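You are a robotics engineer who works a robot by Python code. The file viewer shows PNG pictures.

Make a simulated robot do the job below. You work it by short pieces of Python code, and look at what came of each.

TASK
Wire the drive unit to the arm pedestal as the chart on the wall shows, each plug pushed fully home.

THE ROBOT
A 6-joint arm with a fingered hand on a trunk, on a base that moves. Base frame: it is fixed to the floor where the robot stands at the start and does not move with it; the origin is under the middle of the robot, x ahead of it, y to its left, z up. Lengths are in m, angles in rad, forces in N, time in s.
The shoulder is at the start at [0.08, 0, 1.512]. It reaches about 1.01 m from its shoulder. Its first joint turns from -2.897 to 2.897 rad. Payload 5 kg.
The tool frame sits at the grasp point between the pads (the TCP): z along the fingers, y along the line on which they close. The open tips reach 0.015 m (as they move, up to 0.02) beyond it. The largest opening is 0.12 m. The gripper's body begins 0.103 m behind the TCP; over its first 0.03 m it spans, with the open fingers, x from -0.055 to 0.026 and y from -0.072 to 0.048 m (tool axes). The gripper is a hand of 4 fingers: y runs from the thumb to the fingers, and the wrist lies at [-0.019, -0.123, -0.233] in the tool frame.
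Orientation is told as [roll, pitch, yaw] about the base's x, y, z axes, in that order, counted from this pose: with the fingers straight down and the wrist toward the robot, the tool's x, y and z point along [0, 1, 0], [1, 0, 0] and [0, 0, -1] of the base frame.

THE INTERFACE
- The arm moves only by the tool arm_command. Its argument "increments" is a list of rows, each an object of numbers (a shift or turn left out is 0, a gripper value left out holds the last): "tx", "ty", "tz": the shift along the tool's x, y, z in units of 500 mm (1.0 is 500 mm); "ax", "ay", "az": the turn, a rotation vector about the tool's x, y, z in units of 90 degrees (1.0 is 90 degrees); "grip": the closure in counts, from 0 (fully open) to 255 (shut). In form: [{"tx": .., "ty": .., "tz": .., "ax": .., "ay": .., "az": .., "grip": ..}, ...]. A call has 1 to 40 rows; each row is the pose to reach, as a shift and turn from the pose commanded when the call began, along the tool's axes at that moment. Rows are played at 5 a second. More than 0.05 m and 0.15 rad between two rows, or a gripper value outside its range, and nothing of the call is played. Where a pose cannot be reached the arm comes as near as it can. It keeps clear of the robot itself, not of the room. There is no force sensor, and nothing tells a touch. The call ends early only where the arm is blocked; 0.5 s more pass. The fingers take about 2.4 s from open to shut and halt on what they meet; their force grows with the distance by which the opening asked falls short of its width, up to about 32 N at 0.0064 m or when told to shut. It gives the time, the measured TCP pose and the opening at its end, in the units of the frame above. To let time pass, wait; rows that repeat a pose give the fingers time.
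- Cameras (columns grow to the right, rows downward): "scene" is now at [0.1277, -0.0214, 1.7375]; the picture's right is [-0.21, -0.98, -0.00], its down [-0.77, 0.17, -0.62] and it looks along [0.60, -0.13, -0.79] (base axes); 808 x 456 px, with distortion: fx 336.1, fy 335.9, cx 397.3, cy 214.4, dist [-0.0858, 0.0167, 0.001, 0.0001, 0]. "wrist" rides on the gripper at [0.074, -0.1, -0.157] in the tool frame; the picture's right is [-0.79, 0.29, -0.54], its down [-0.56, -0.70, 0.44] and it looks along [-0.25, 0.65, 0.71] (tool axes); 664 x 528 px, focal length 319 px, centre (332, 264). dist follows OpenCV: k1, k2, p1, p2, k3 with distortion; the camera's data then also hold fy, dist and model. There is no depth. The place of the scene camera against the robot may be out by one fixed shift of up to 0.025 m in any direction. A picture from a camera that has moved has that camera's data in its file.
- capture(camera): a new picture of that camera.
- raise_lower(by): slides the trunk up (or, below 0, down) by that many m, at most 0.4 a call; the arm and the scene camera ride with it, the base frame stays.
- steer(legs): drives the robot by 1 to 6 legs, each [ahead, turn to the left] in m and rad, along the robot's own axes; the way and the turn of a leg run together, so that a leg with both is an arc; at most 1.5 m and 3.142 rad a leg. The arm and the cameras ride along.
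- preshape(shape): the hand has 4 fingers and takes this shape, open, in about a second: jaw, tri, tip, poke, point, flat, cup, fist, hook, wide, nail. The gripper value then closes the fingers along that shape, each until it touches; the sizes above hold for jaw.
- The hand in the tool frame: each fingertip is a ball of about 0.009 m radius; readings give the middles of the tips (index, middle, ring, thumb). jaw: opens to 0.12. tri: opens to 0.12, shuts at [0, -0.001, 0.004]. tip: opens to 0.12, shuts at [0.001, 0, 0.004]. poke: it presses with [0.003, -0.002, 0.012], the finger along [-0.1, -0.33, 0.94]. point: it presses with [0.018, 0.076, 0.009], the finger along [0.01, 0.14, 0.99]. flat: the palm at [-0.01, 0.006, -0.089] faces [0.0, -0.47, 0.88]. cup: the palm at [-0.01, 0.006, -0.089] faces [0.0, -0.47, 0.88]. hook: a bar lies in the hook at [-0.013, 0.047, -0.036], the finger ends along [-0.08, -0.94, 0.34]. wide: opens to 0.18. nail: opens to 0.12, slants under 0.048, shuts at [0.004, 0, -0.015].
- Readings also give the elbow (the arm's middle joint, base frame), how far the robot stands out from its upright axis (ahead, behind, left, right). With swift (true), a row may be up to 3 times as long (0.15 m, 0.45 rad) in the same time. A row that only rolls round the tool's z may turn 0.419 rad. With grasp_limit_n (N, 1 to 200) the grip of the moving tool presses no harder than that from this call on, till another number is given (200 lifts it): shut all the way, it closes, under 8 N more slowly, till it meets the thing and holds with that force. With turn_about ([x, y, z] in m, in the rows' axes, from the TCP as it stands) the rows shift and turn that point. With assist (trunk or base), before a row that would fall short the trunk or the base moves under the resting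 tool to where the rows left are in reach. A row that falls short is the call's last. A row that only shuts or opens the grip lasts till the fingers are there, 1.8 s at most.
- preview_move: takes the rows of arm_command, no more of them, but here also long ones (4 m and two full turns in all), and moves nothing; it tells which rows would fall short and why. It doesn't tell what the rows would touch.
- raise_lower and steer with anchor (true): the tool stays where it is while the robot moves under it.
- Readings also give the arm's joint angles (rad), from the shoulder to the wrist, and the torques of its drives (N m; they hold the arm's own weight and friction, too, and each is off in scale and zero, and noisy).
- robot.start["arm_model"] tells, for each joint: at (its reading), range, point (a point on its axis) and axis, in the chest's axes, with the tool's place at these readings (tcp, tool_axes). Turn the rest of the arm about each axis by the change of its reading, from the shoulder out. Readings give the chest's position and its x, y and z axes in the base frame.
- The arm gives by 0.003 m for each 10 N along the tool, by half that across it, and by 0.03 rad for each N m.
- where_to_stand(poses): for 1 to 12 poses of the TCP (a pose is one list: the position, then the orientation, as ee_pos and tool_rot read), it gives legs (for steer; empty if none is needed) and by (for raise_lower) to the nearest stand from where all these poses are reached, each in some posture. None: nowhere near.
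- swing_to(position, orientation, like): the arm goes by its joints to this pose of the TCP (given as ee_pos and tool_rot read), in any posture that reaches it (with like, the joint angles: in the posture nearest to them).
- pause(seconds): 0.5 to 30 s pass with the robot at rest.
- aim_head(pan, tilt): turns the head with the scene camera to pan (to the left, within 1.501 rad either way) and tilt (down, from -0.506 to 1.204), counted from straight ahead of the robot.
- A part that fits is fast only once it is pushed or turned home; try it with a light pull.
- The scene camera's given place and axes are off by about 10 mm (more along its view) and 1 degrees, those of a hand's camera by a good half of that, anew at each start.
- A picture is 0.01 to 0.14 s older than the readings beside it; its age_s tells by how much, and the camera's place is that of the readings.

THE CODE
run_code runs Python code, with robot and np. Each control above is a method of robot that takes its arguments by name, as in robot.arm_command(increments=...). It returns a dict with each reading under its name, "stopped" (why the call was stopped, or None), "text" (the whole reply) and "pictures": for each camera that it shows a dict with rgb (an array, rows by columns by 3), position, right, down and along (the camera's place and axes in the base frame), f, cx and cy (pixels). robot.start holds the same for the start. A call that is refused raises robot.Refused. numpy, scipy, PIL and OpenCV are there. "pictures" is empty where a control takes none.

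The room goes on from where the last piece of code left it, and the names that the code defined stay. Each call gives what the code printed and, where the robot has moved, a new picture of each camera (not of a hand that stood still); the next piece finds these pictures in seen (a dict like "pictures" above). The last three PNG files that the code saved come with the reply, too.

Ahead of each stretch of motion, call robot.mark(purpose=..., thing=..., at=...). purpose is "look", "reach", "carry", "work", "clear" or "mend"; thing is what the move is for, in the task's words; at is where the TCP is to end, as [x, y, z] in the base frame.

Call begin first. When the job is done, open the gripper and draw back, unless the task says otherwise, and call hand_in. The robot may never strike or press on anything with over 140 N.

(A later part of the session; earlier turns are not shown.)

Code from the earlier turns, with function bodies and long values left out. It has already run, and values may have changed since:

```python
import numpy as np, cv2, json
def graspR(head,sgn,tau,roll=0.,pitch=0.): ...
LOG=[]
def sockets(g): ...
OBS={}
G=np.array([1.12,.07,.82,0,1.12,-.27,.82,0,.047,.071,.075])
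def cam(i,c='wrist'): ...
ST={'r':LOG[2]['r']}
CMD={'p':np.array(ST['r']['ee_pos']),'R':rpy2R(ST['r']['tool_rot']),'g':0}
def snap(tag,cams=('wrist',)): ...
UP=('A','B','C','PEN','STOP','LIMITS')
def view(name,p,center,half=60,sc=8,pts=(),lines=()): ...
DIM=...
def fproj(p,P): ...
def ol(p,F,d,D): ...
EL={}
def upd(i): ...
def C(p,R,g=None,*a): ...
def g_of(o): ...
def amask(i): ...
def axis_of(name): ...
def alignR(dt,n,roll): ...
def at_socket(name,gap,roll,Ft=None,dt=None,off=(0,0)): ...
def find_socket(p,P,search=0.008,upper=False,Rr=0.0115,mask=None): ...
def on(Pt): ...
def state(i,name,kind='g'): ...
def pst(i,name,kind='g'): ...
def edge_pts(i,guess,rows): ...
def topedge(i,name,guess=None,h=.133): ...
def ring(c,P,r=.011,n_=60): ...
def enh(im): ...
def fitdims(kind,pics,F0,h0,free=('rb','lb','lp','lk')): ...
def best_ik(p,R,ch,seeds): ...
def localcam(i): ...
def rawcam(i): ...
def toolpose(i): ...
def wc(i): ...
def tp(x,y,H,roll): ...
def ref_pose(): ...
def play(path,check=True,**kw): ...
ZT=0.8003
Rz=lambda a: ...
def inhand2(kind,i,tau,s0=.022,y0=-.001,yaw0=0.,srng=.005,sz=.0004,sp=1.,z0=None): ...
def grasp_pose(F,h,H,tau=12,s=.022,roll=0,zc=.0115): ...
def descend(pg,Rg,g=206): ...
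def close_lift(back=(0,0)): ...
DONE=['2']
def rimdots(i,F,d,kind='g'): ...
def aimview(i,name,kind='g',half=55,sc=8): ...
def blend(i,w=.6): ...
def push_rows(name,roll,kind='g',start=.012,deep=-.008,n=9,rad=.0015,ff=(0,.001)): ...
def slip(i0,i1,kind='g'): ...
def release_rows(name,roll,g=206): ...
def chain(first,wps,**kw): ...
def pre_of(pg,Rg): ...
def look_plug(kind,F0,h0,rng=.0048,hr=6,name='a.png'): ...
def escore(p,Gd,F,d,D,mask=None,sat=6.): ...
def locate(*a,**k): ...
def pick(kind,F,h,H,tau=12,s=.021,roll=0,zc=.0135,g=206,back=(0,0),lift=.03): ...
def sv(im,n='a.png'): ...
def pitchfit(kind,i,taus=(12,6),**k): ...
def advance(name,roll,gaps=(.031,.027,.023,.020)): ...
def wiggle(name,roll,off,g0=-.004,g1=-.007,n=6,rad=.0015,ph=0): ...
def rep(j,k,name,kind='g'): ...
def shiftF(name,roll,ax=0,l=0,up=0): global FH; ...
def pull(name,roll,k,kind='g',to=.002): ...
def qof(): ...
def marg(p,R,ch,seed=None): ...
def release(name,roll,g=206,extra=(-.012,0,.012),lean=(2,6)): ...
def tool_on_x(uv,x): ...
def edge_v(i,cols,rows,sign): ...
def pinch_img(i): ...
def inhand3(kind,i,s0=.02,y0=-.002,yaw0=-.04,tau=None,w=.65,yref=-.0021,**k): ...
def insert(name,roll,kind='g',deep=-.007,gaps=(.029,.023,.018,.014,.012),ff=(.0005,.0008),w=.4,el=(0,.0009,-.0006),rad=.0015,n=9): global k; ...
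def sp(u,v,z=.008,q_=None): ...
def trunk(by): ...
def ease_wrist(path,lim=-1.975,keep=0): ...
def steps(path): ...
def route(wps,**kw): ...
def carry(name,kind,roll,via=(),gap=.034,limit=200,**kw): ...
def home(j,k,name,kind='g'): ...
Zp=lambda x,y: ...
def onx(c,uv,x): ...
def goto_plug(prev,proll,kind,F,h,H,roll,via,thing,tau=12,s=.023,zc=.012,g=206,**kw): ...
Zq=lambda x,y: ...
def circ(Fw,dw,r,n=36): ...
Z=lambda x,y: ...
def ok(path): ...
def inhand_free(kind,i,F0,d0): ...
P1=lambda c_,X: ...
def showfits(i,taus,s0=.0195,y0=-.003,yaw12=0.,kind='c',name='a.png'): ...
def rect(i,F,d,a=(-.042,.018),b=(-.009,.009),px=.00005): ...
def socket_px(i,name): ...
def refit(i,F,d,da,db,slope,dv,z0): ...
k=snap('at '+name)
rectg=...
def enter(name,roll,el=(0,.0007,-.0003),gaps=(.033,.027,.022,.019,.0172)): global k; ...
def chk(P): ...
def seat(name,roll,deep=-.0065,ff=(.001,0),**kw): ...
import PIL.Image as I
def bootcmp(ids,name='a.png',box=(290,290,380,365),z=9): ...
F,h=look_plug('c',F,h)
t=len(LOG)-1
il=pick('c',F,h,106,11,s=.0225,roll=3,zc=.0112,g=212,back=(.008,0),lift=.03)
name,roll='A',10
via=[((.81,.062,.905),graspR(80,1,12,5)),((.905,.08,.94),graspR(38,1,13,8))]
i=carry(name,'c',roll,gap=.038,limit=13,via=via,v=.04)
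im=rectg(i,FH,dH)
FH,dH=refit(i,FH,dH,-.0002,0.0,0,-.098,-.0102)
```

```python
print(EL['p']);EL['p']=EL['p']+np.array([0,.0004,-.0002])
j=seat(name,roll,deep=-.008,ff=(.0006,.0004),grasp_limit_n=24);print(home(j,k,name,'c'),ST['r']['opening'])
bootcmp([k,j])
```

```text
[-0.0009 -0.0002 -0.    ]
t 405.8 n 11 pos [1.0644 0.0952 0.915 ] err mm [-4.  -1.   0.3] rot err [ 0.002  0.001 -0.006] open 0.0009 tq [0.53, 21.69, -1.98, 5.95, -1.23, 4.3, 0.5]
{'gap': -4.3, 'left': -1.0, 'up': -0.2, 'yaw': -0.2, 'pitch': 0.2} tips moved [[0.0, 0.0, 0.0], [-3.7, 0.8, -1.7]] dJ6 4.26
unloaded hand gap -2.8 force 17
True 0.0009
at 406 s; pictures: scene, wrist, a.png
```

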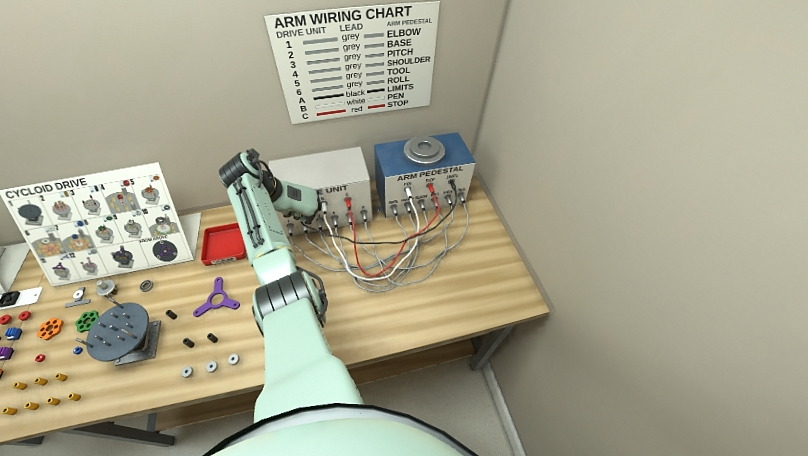

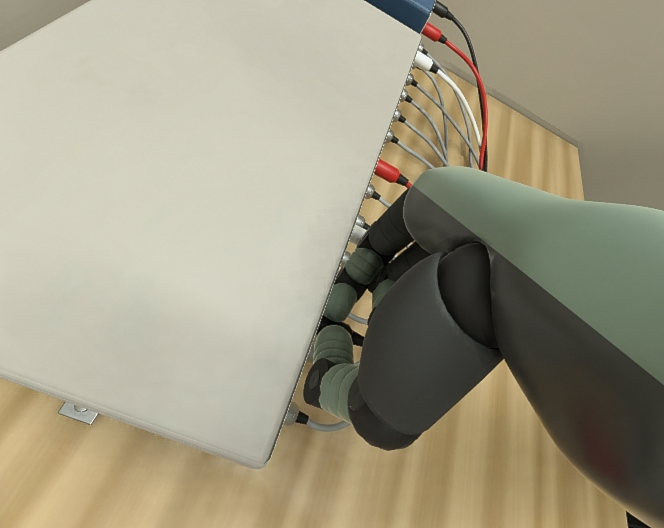

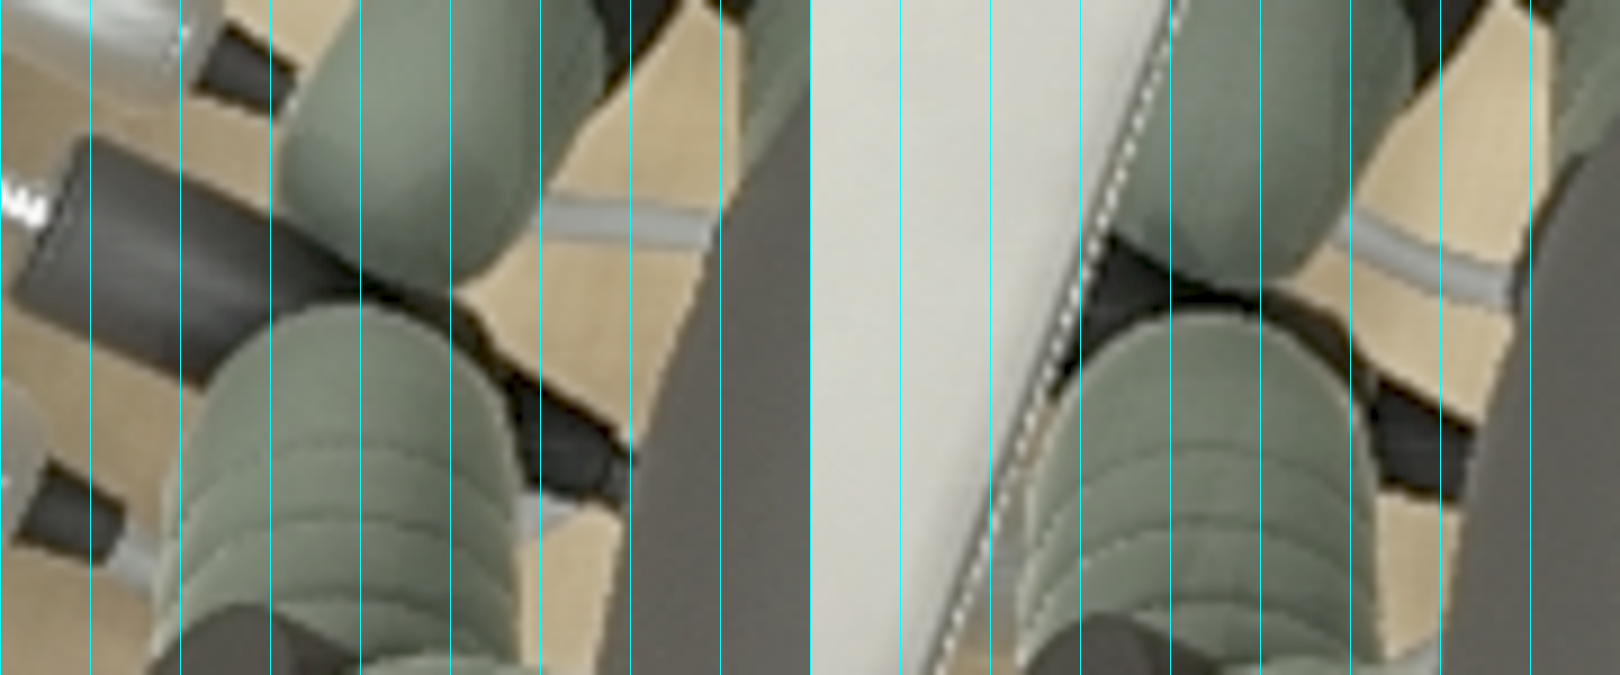

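```python
i=pull(name,roll,k,'c',to=.0015);print(ST['r']['opening']);bootcmp([j,i])
```

```text
t 406.9 n 3 pos [1.0592 0.0941 0.9151] err mm [ 0.3 -1.3  0.8] rot err [ 0.002 -0.001 -0.005] open 0.001 tq [-0.31, 16.42, -1.31, 4.64, -0.87, -1.5, 0.1]
{'gap': -0.6, 'left': -1.6, 'up': 0.8, 'yaw': -0.1, 'pitch': 0.2} tips moved [[-0.2, -0.9, -0.7], [-0.8, -0.3, -0.8]] dJ6 -1.54
0.001
at 407 s; pictures: scene, wrist, a.png
```

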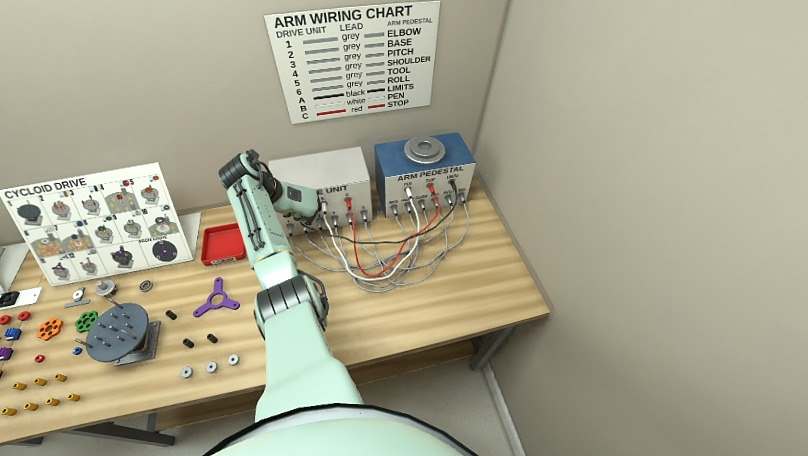

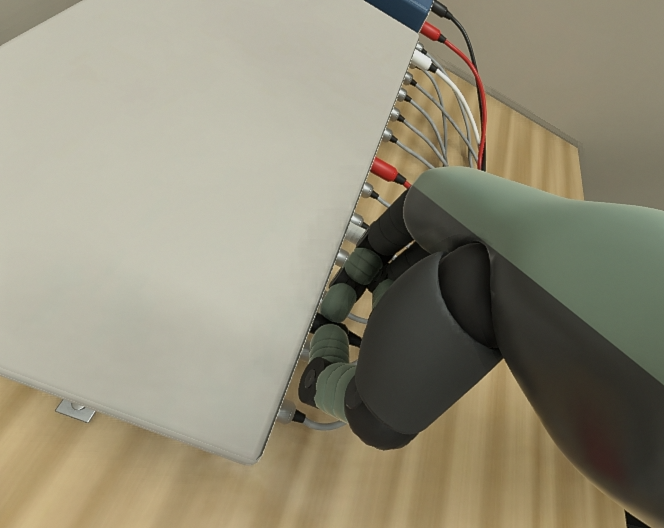

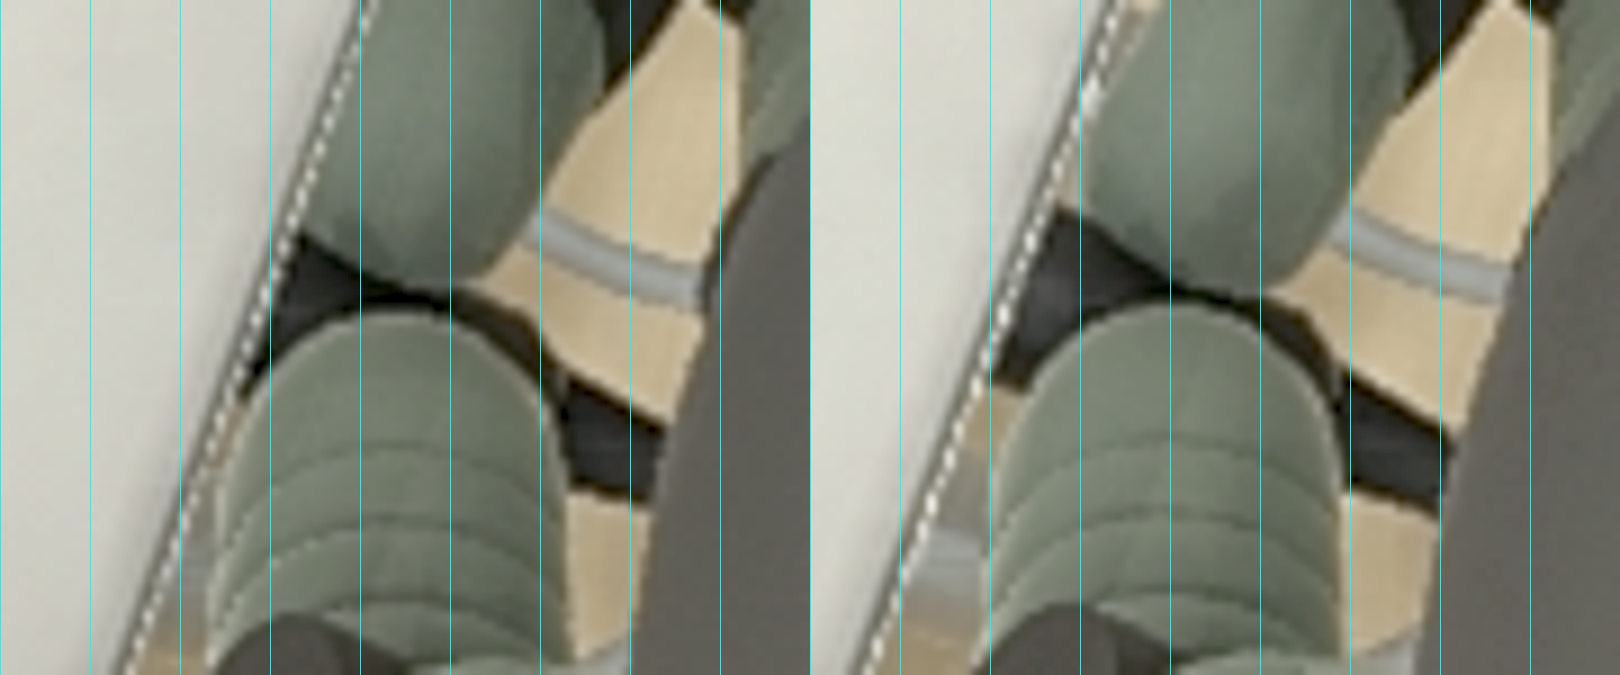

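```python
DONE.append('A')
EL['p']=np.array([0,.0002,0])
rel=release('A',10,g=212);pl=rel[-1][0]
sv_=dict(CMD);CMD['p'],CMD['R'],CMD['g']=rel[-1][:3]
try: path=route([C(pl+[-.04,.003,.014],graspR(2,1,19,10),190)],v=.02)
finally: CMD.update(sv_)
play(rel+path)
i=snap('released A',('scene','wrist'))
def flush(i,names,name='a.png',z=7,w=30):
    c=wc(i);ims=[]
    for n_ in names:
        kind='c' if n_ in UP else 'g';n=axis_of(n_);S=sockets(G)[n_]
        ims.append(view(None,c,fproj(c,(S-.018*n)[None])[0],w,z,lines=[ol(c,S,n,DIM[kind])]))
    while len(ims)%3: ims.append(ims[0]*0)
    sv(np.vstack([np.hstack(ims[u:u+3]) for u in range(0,len(ims),3)]),name)
print(list(sockets(G)),DIM['g'])
flush(i,['A','B','C','1','2','3','4','5','6'])
```

```text
t 409.8 n 8 pos [1.0026 0.0958 0.957 ] err mm [-0.8 -0.7 -2.9] rot err [-0.002 -0.002 -0.001] open 0.03 tq [1.26, 14.55, -1.56, 4.7, -1.07, 0.7, 0.21]
['1', '2', '3', '4', '5', '6', 'A', 'B', 'C', 'BASE', 'SHOULDER', 'ELBOW', 'ROLL', 'PITCH', 'TOOL', 'PEN', 'STOP', 'LIMITS'] {'rp': 0.0027, 'lp': 0.0095, 'rb': 0.008, 'lb': 0.031, 'ch': 0.003, 'r1': 0.0042, 'r2': 0.0028, 'lk': 0.009}
at 410 s; pictures: scene, wrist, a.png
```

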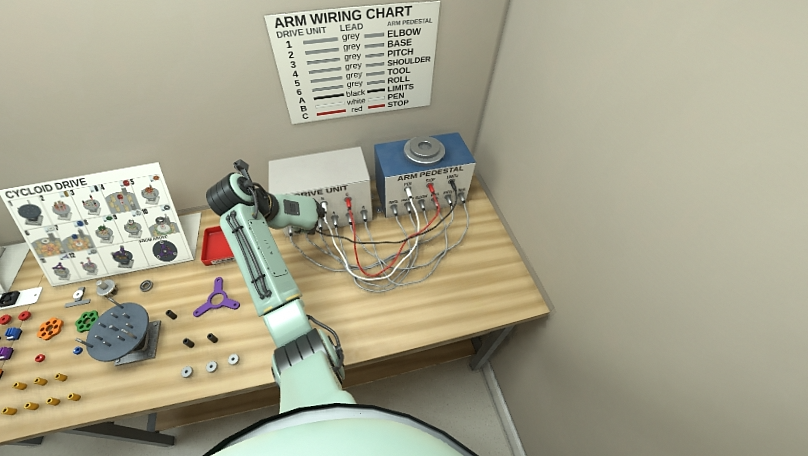

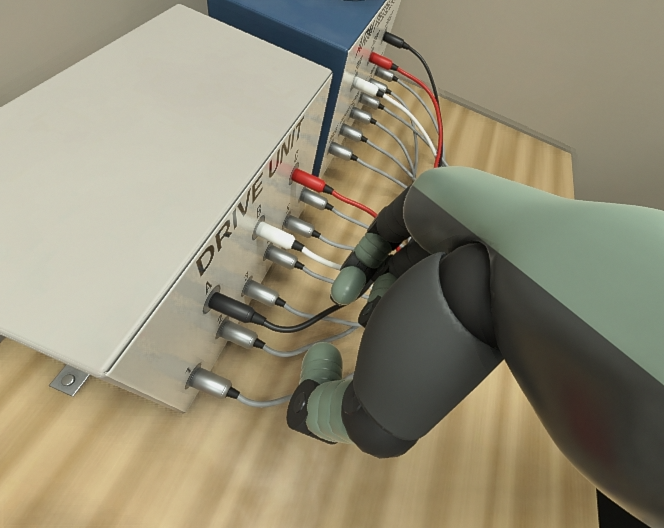

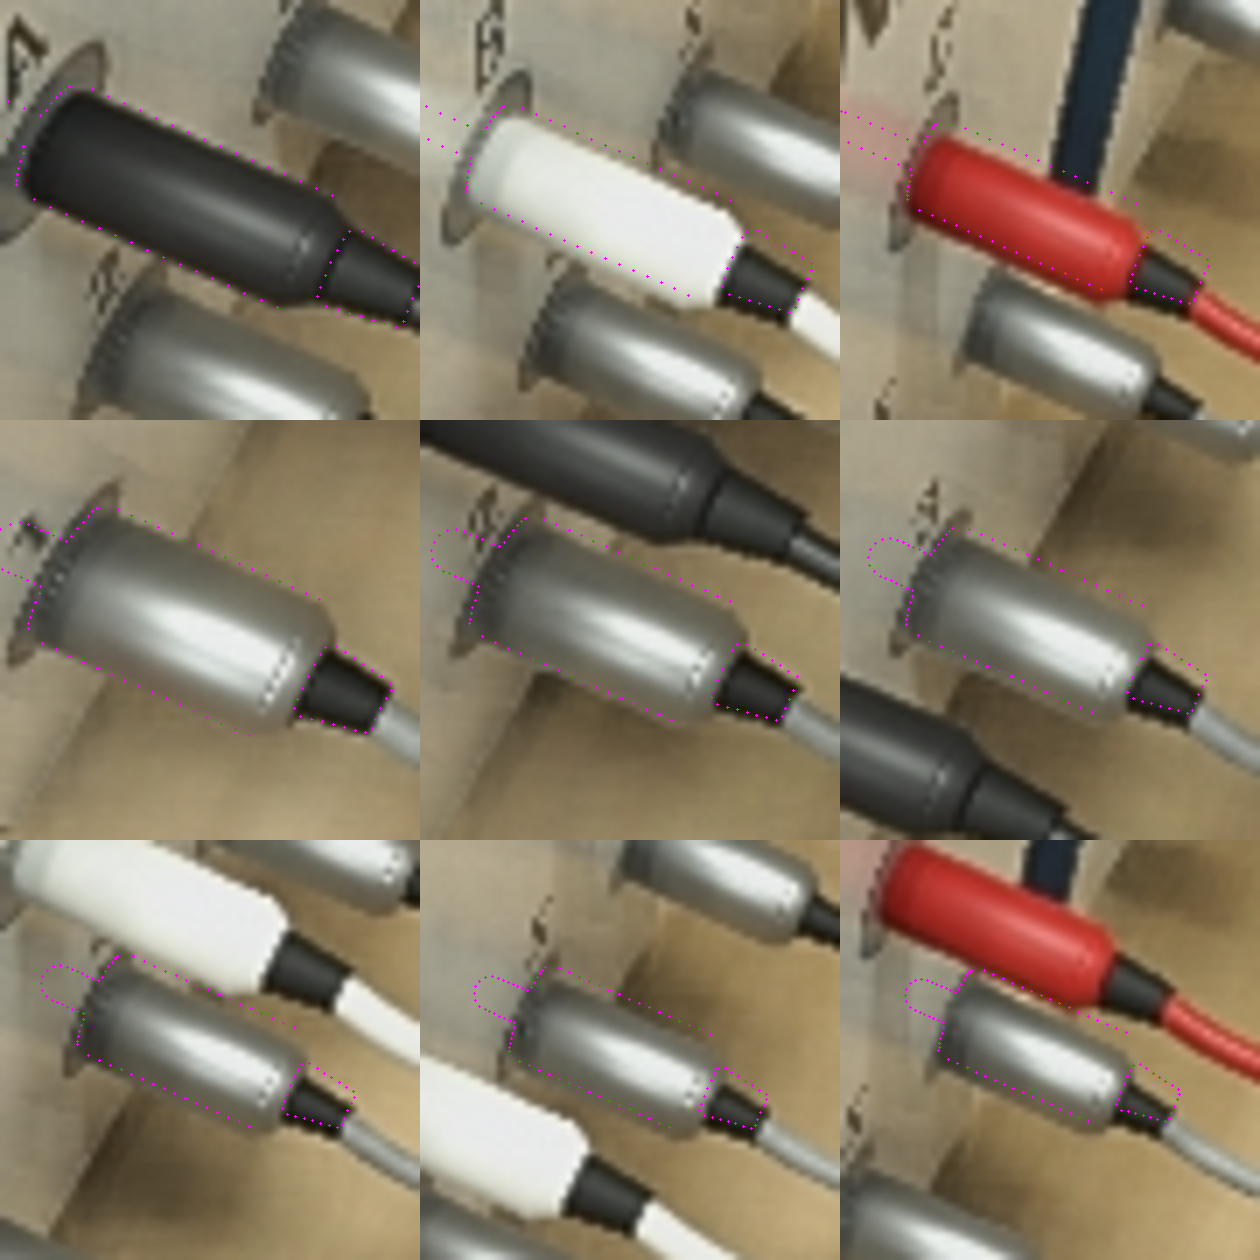

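```python
flush(i,['PEN','STOP','LIMITS','BASE','SHOULDER','ELBOW','ROLL','PITCH','TOOL'],'a.png',z=10,w=21)
t=[u for u,d_ in enumerate(LOG) if d_['tag']=='backed'][0]
flush(t,['STOP','LIMITS','ELBOW','ROLL','PITCH','TOOL'],'b.png',z=5,w=44)
```

```text
at 410 s; pictures: a.png, b.png
```

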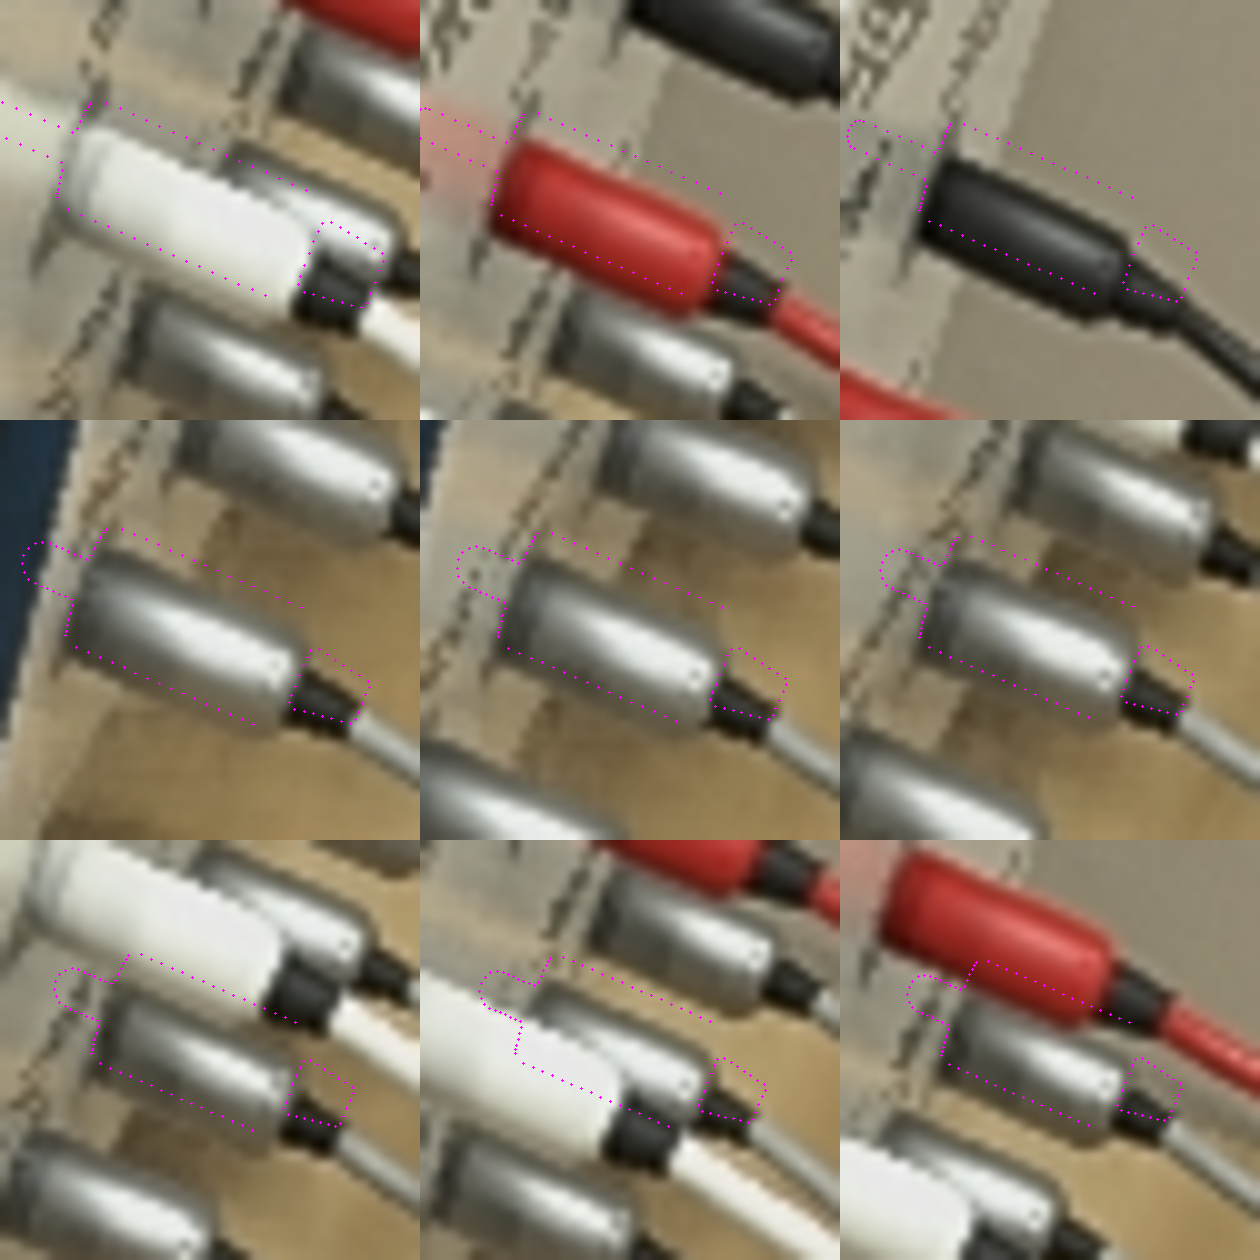

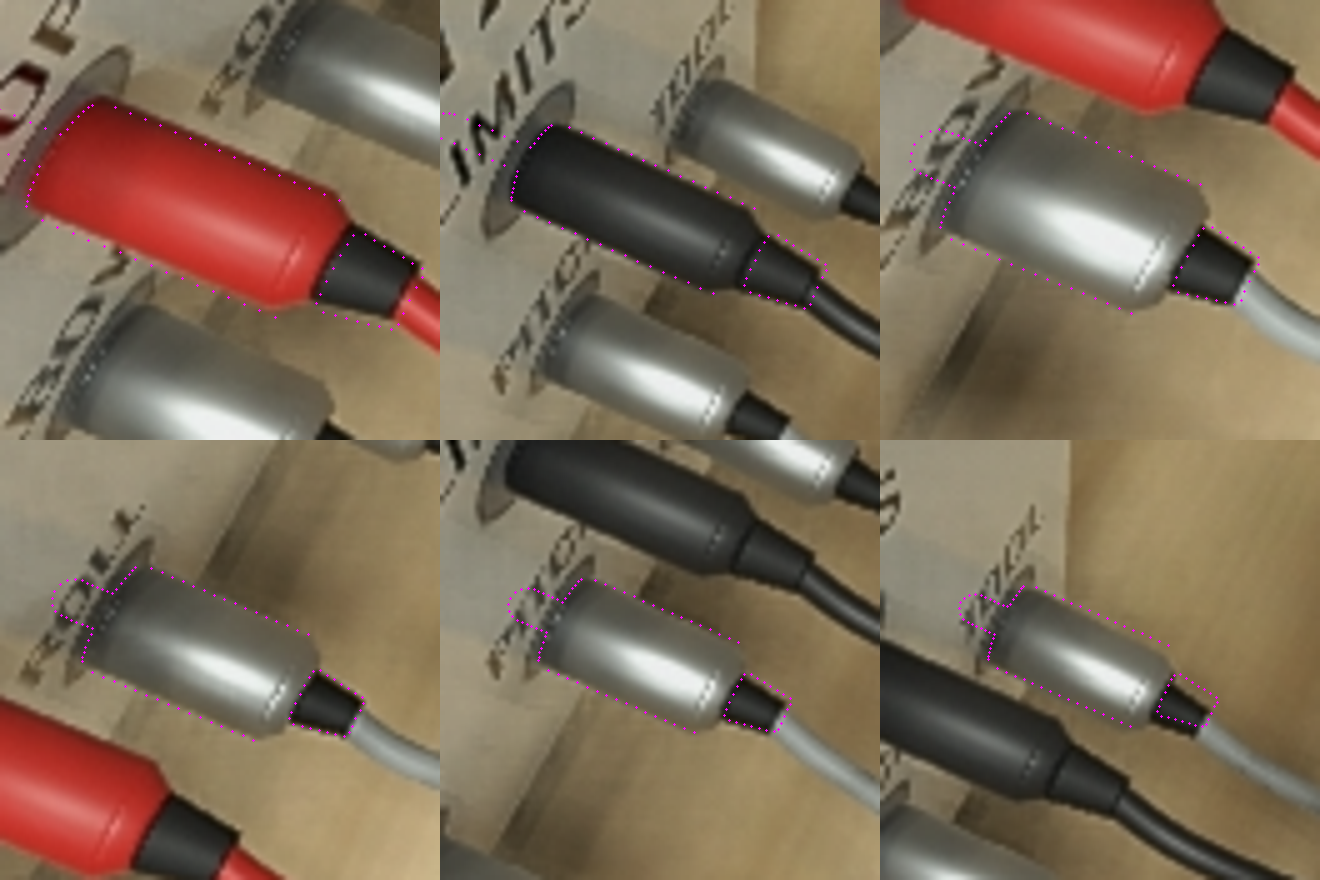

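```python
pe=np.array([.86,.13,1.0]);Re=graspR(35,1,16,4)
robot.mark(purpose="clear",thing="wired drive unit and pedestal",at=[float(v) for v in pe])
path=route([C((.955,.105,.98),graspR(12,1,19,8),140),C(pe,Re,0)],v=.03)
print(len(path),ok(path));play(path)
i=snap('final',('scene','wrist'))
I.fromarray(LOG[i]['scene']['rgb'][170:310,265:495]).resize((1610,980),I.LANCZOS).save('a.png')
```

```text
9 ok
t 412.1 n 9 pos [0.8587 0.1298 1.0006] err mm [-1.3  0.   0.6] rot err [-0.004 -0.003 -0.001] open 0.0884 tq [0.35, 9.15, -2.42, 3.96, -0.77, 1.19, 0.35]
at 413 s; pictures: scene, wrist, a.png
```

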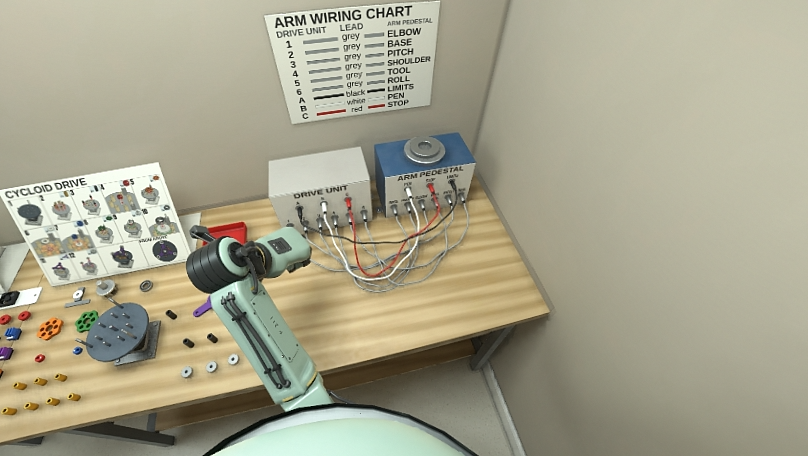

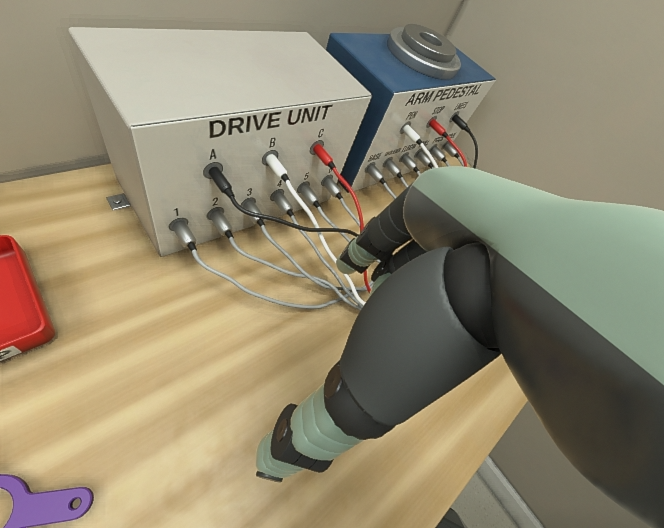

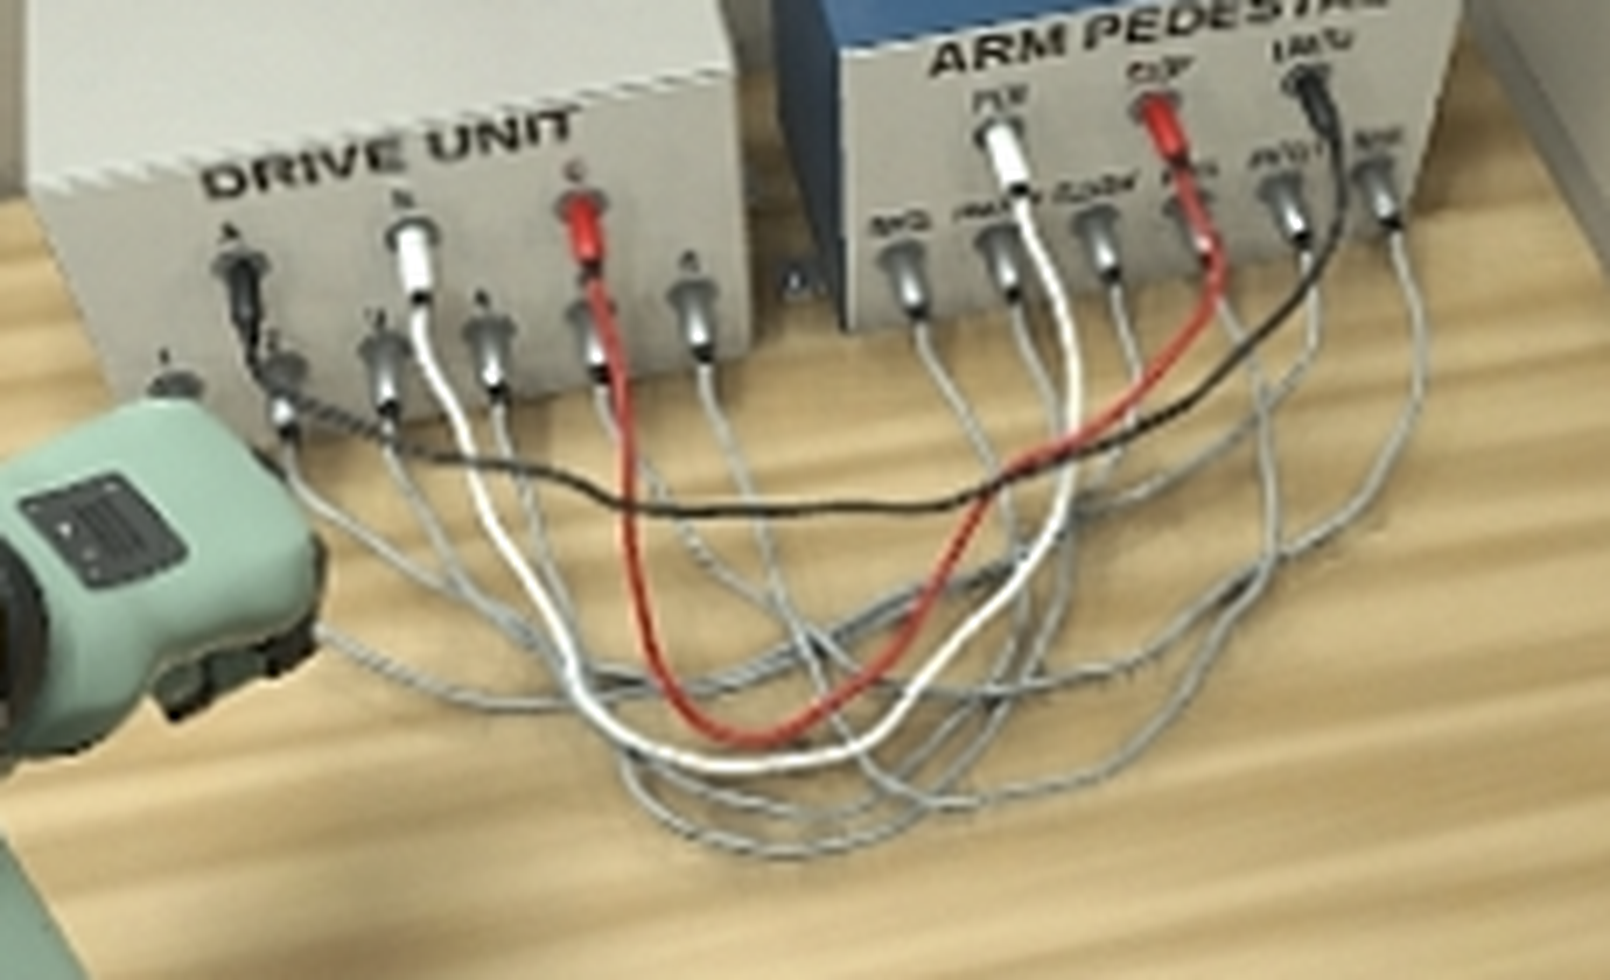

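```python
print([(u,d_['tag']) for u,d_ in enumerate(LOG) if 'scene' in d_])
print([(u,d_['tag']) for u,d_ in enumerate(LOG) if 44<u<130])
```

```text
[(0, 'start'), (1, 'drove'), (2, 'lowered'), (3, 'mid'), (4, 'pre g1L'), (12, 'nail open'), (17, 'pre 2'), (29, 'hand look'), (30, 'left 2'), (34, 'turned g1R'), (71, 'scene'), (94, 'scene'), (102, 'scene'), (117, 'scene'), (125, 'after TOOL'), (127, 'scene'), (131, 'white out'), (132, 'white peeled'), (133, 'white settled'), (135, 'scene'), (145, 'scene'), (155, 'scene'), (157, 'scene'), (160, 'red half'), (161, 'red out'), (162, 'red swept'), (171, 'scene STOP'), (180, 'scene C'), (189, 'scene LIMITS'), (190, 'released LIMITS'), (191, 'backed'), (200, 'released A'), (201, 'final')]
[(45, 'down'), (46, 'lifted'), (47, 'pre 1'), (48, 'near 1'), (49, 'at 1'), (50, 'pushed 1'), (51, 'pull 1'), (52, 'pre grasp'), (53, 'down'), (54, 'lifted'), (55, 'pre 3'), (56, 'near 3'), (57, 'at 3'), (58, 'pushed 3'), (59, 'pushed 3'), (60, 'eased 3'), (61, 'pushed 3'), (62, 'pushed 3'), (63, 'pull 3'), (64, 'pre grasp'), (65, 'down'), (66, 'lifted'), (67, 'pre 4'), (68, 'at 4'), (69, 'pushed 4'), (70, 'pull 4'), (71, 'scene'), (72, 'pre grasp'), (73, 'down'), (74, 'lifted'), (75, 'pre SHOULDER'), (76, 'at SHOULDER'), (77, 'pushed SHOULDER'), (78, 'pull SHOULDER'), (79, 'pull SHOULDER'), (80, 'pre grasp'), (81, 'down'), (82, 'lifted'), (83, 'pre ELBOW'), (84, 'at ELBOW'), (85, 'pushed ELBOW'), (86, 'pull ELBOW'), (87, 'pre grasp'), (88, 'down'), (89, 'lifted'), (90, 'pre 5'), (91, 'at 5'), (92, 'pushed 5'), (93, 'pull 5'), (94, 'scene'), (95, 'pre grasp'), (96, 'down'), (97, 'lifted'), (98, 'pre 6'), (99, 'at 6'), (100, 'pushed 6'), (101, 'pull 6'), (102, 'scene'), (103, 'pre grasp'), (104, 'down'), (105, 'lifted'), (106, 'pre ROLL'), (107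, 'at ROLL'), (108, 'pushed ROLL'), (109, 'pull ROLL'), (110, 'pre grasp'), (111, 'down'), (112, 'lifted'), (113, 'pre PITCH'), (114, 'at PITCH'), (115, 'pushed PITCH'), (116, 'pull PITCH'), (117, 'scene'), (118, 'pre grasp'), (119, 'down'), (120, 'lifted'), (121, 'pre TOOL'), (122, 'at TOOL'), (123, 'pushed TOOL'), (124, 'pull TOOL'), (125, 'after TOOL'), (126, 'pre grasp'), (127, 'scene'), (128, 'pre grasp w'), (129, 'down')]
at 413 s; pictures: none, as the robot has not moved
```

```python
def crop(u,box=(265,170,565,360),z=5): return np.array(I.fromarray(LOG[u]['scene']['rgb']).crop(box).resize(((box[2]-box[0])*z,(box[3]-box[1])*z),I.LANCZOS))
sv(np.vstack([crop(71),crop(94)]),'a.png')
sv(np.vstack([crop(102),crop(125)]),'b.png')
# bench seen from above: early picture against the last unobstructed one
def ortho(u):
    c_=cam(u,'scene');X,Y=np.meshgrid(np.arange(1.2,.62,-.001),np.arange(.95,.15,-.001),indexing='ij')
    U=fproj(c_,np.c_[X.ravel(),Y.ravel(),np.full(X.size,ZT+.005)]).reshape(*X.shape,2).astype(np.float32)
    import cv2;return cv2.remap(LOG[u]['scene']['rgb'],U[...,0],U[...,1],cv2.INTER_CUBIC)
sv(np.hstack([ortho(1),ortho(191)]),'c.png')
```

```text
at 413 s; pictures: a.png, b.png, c.png
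```

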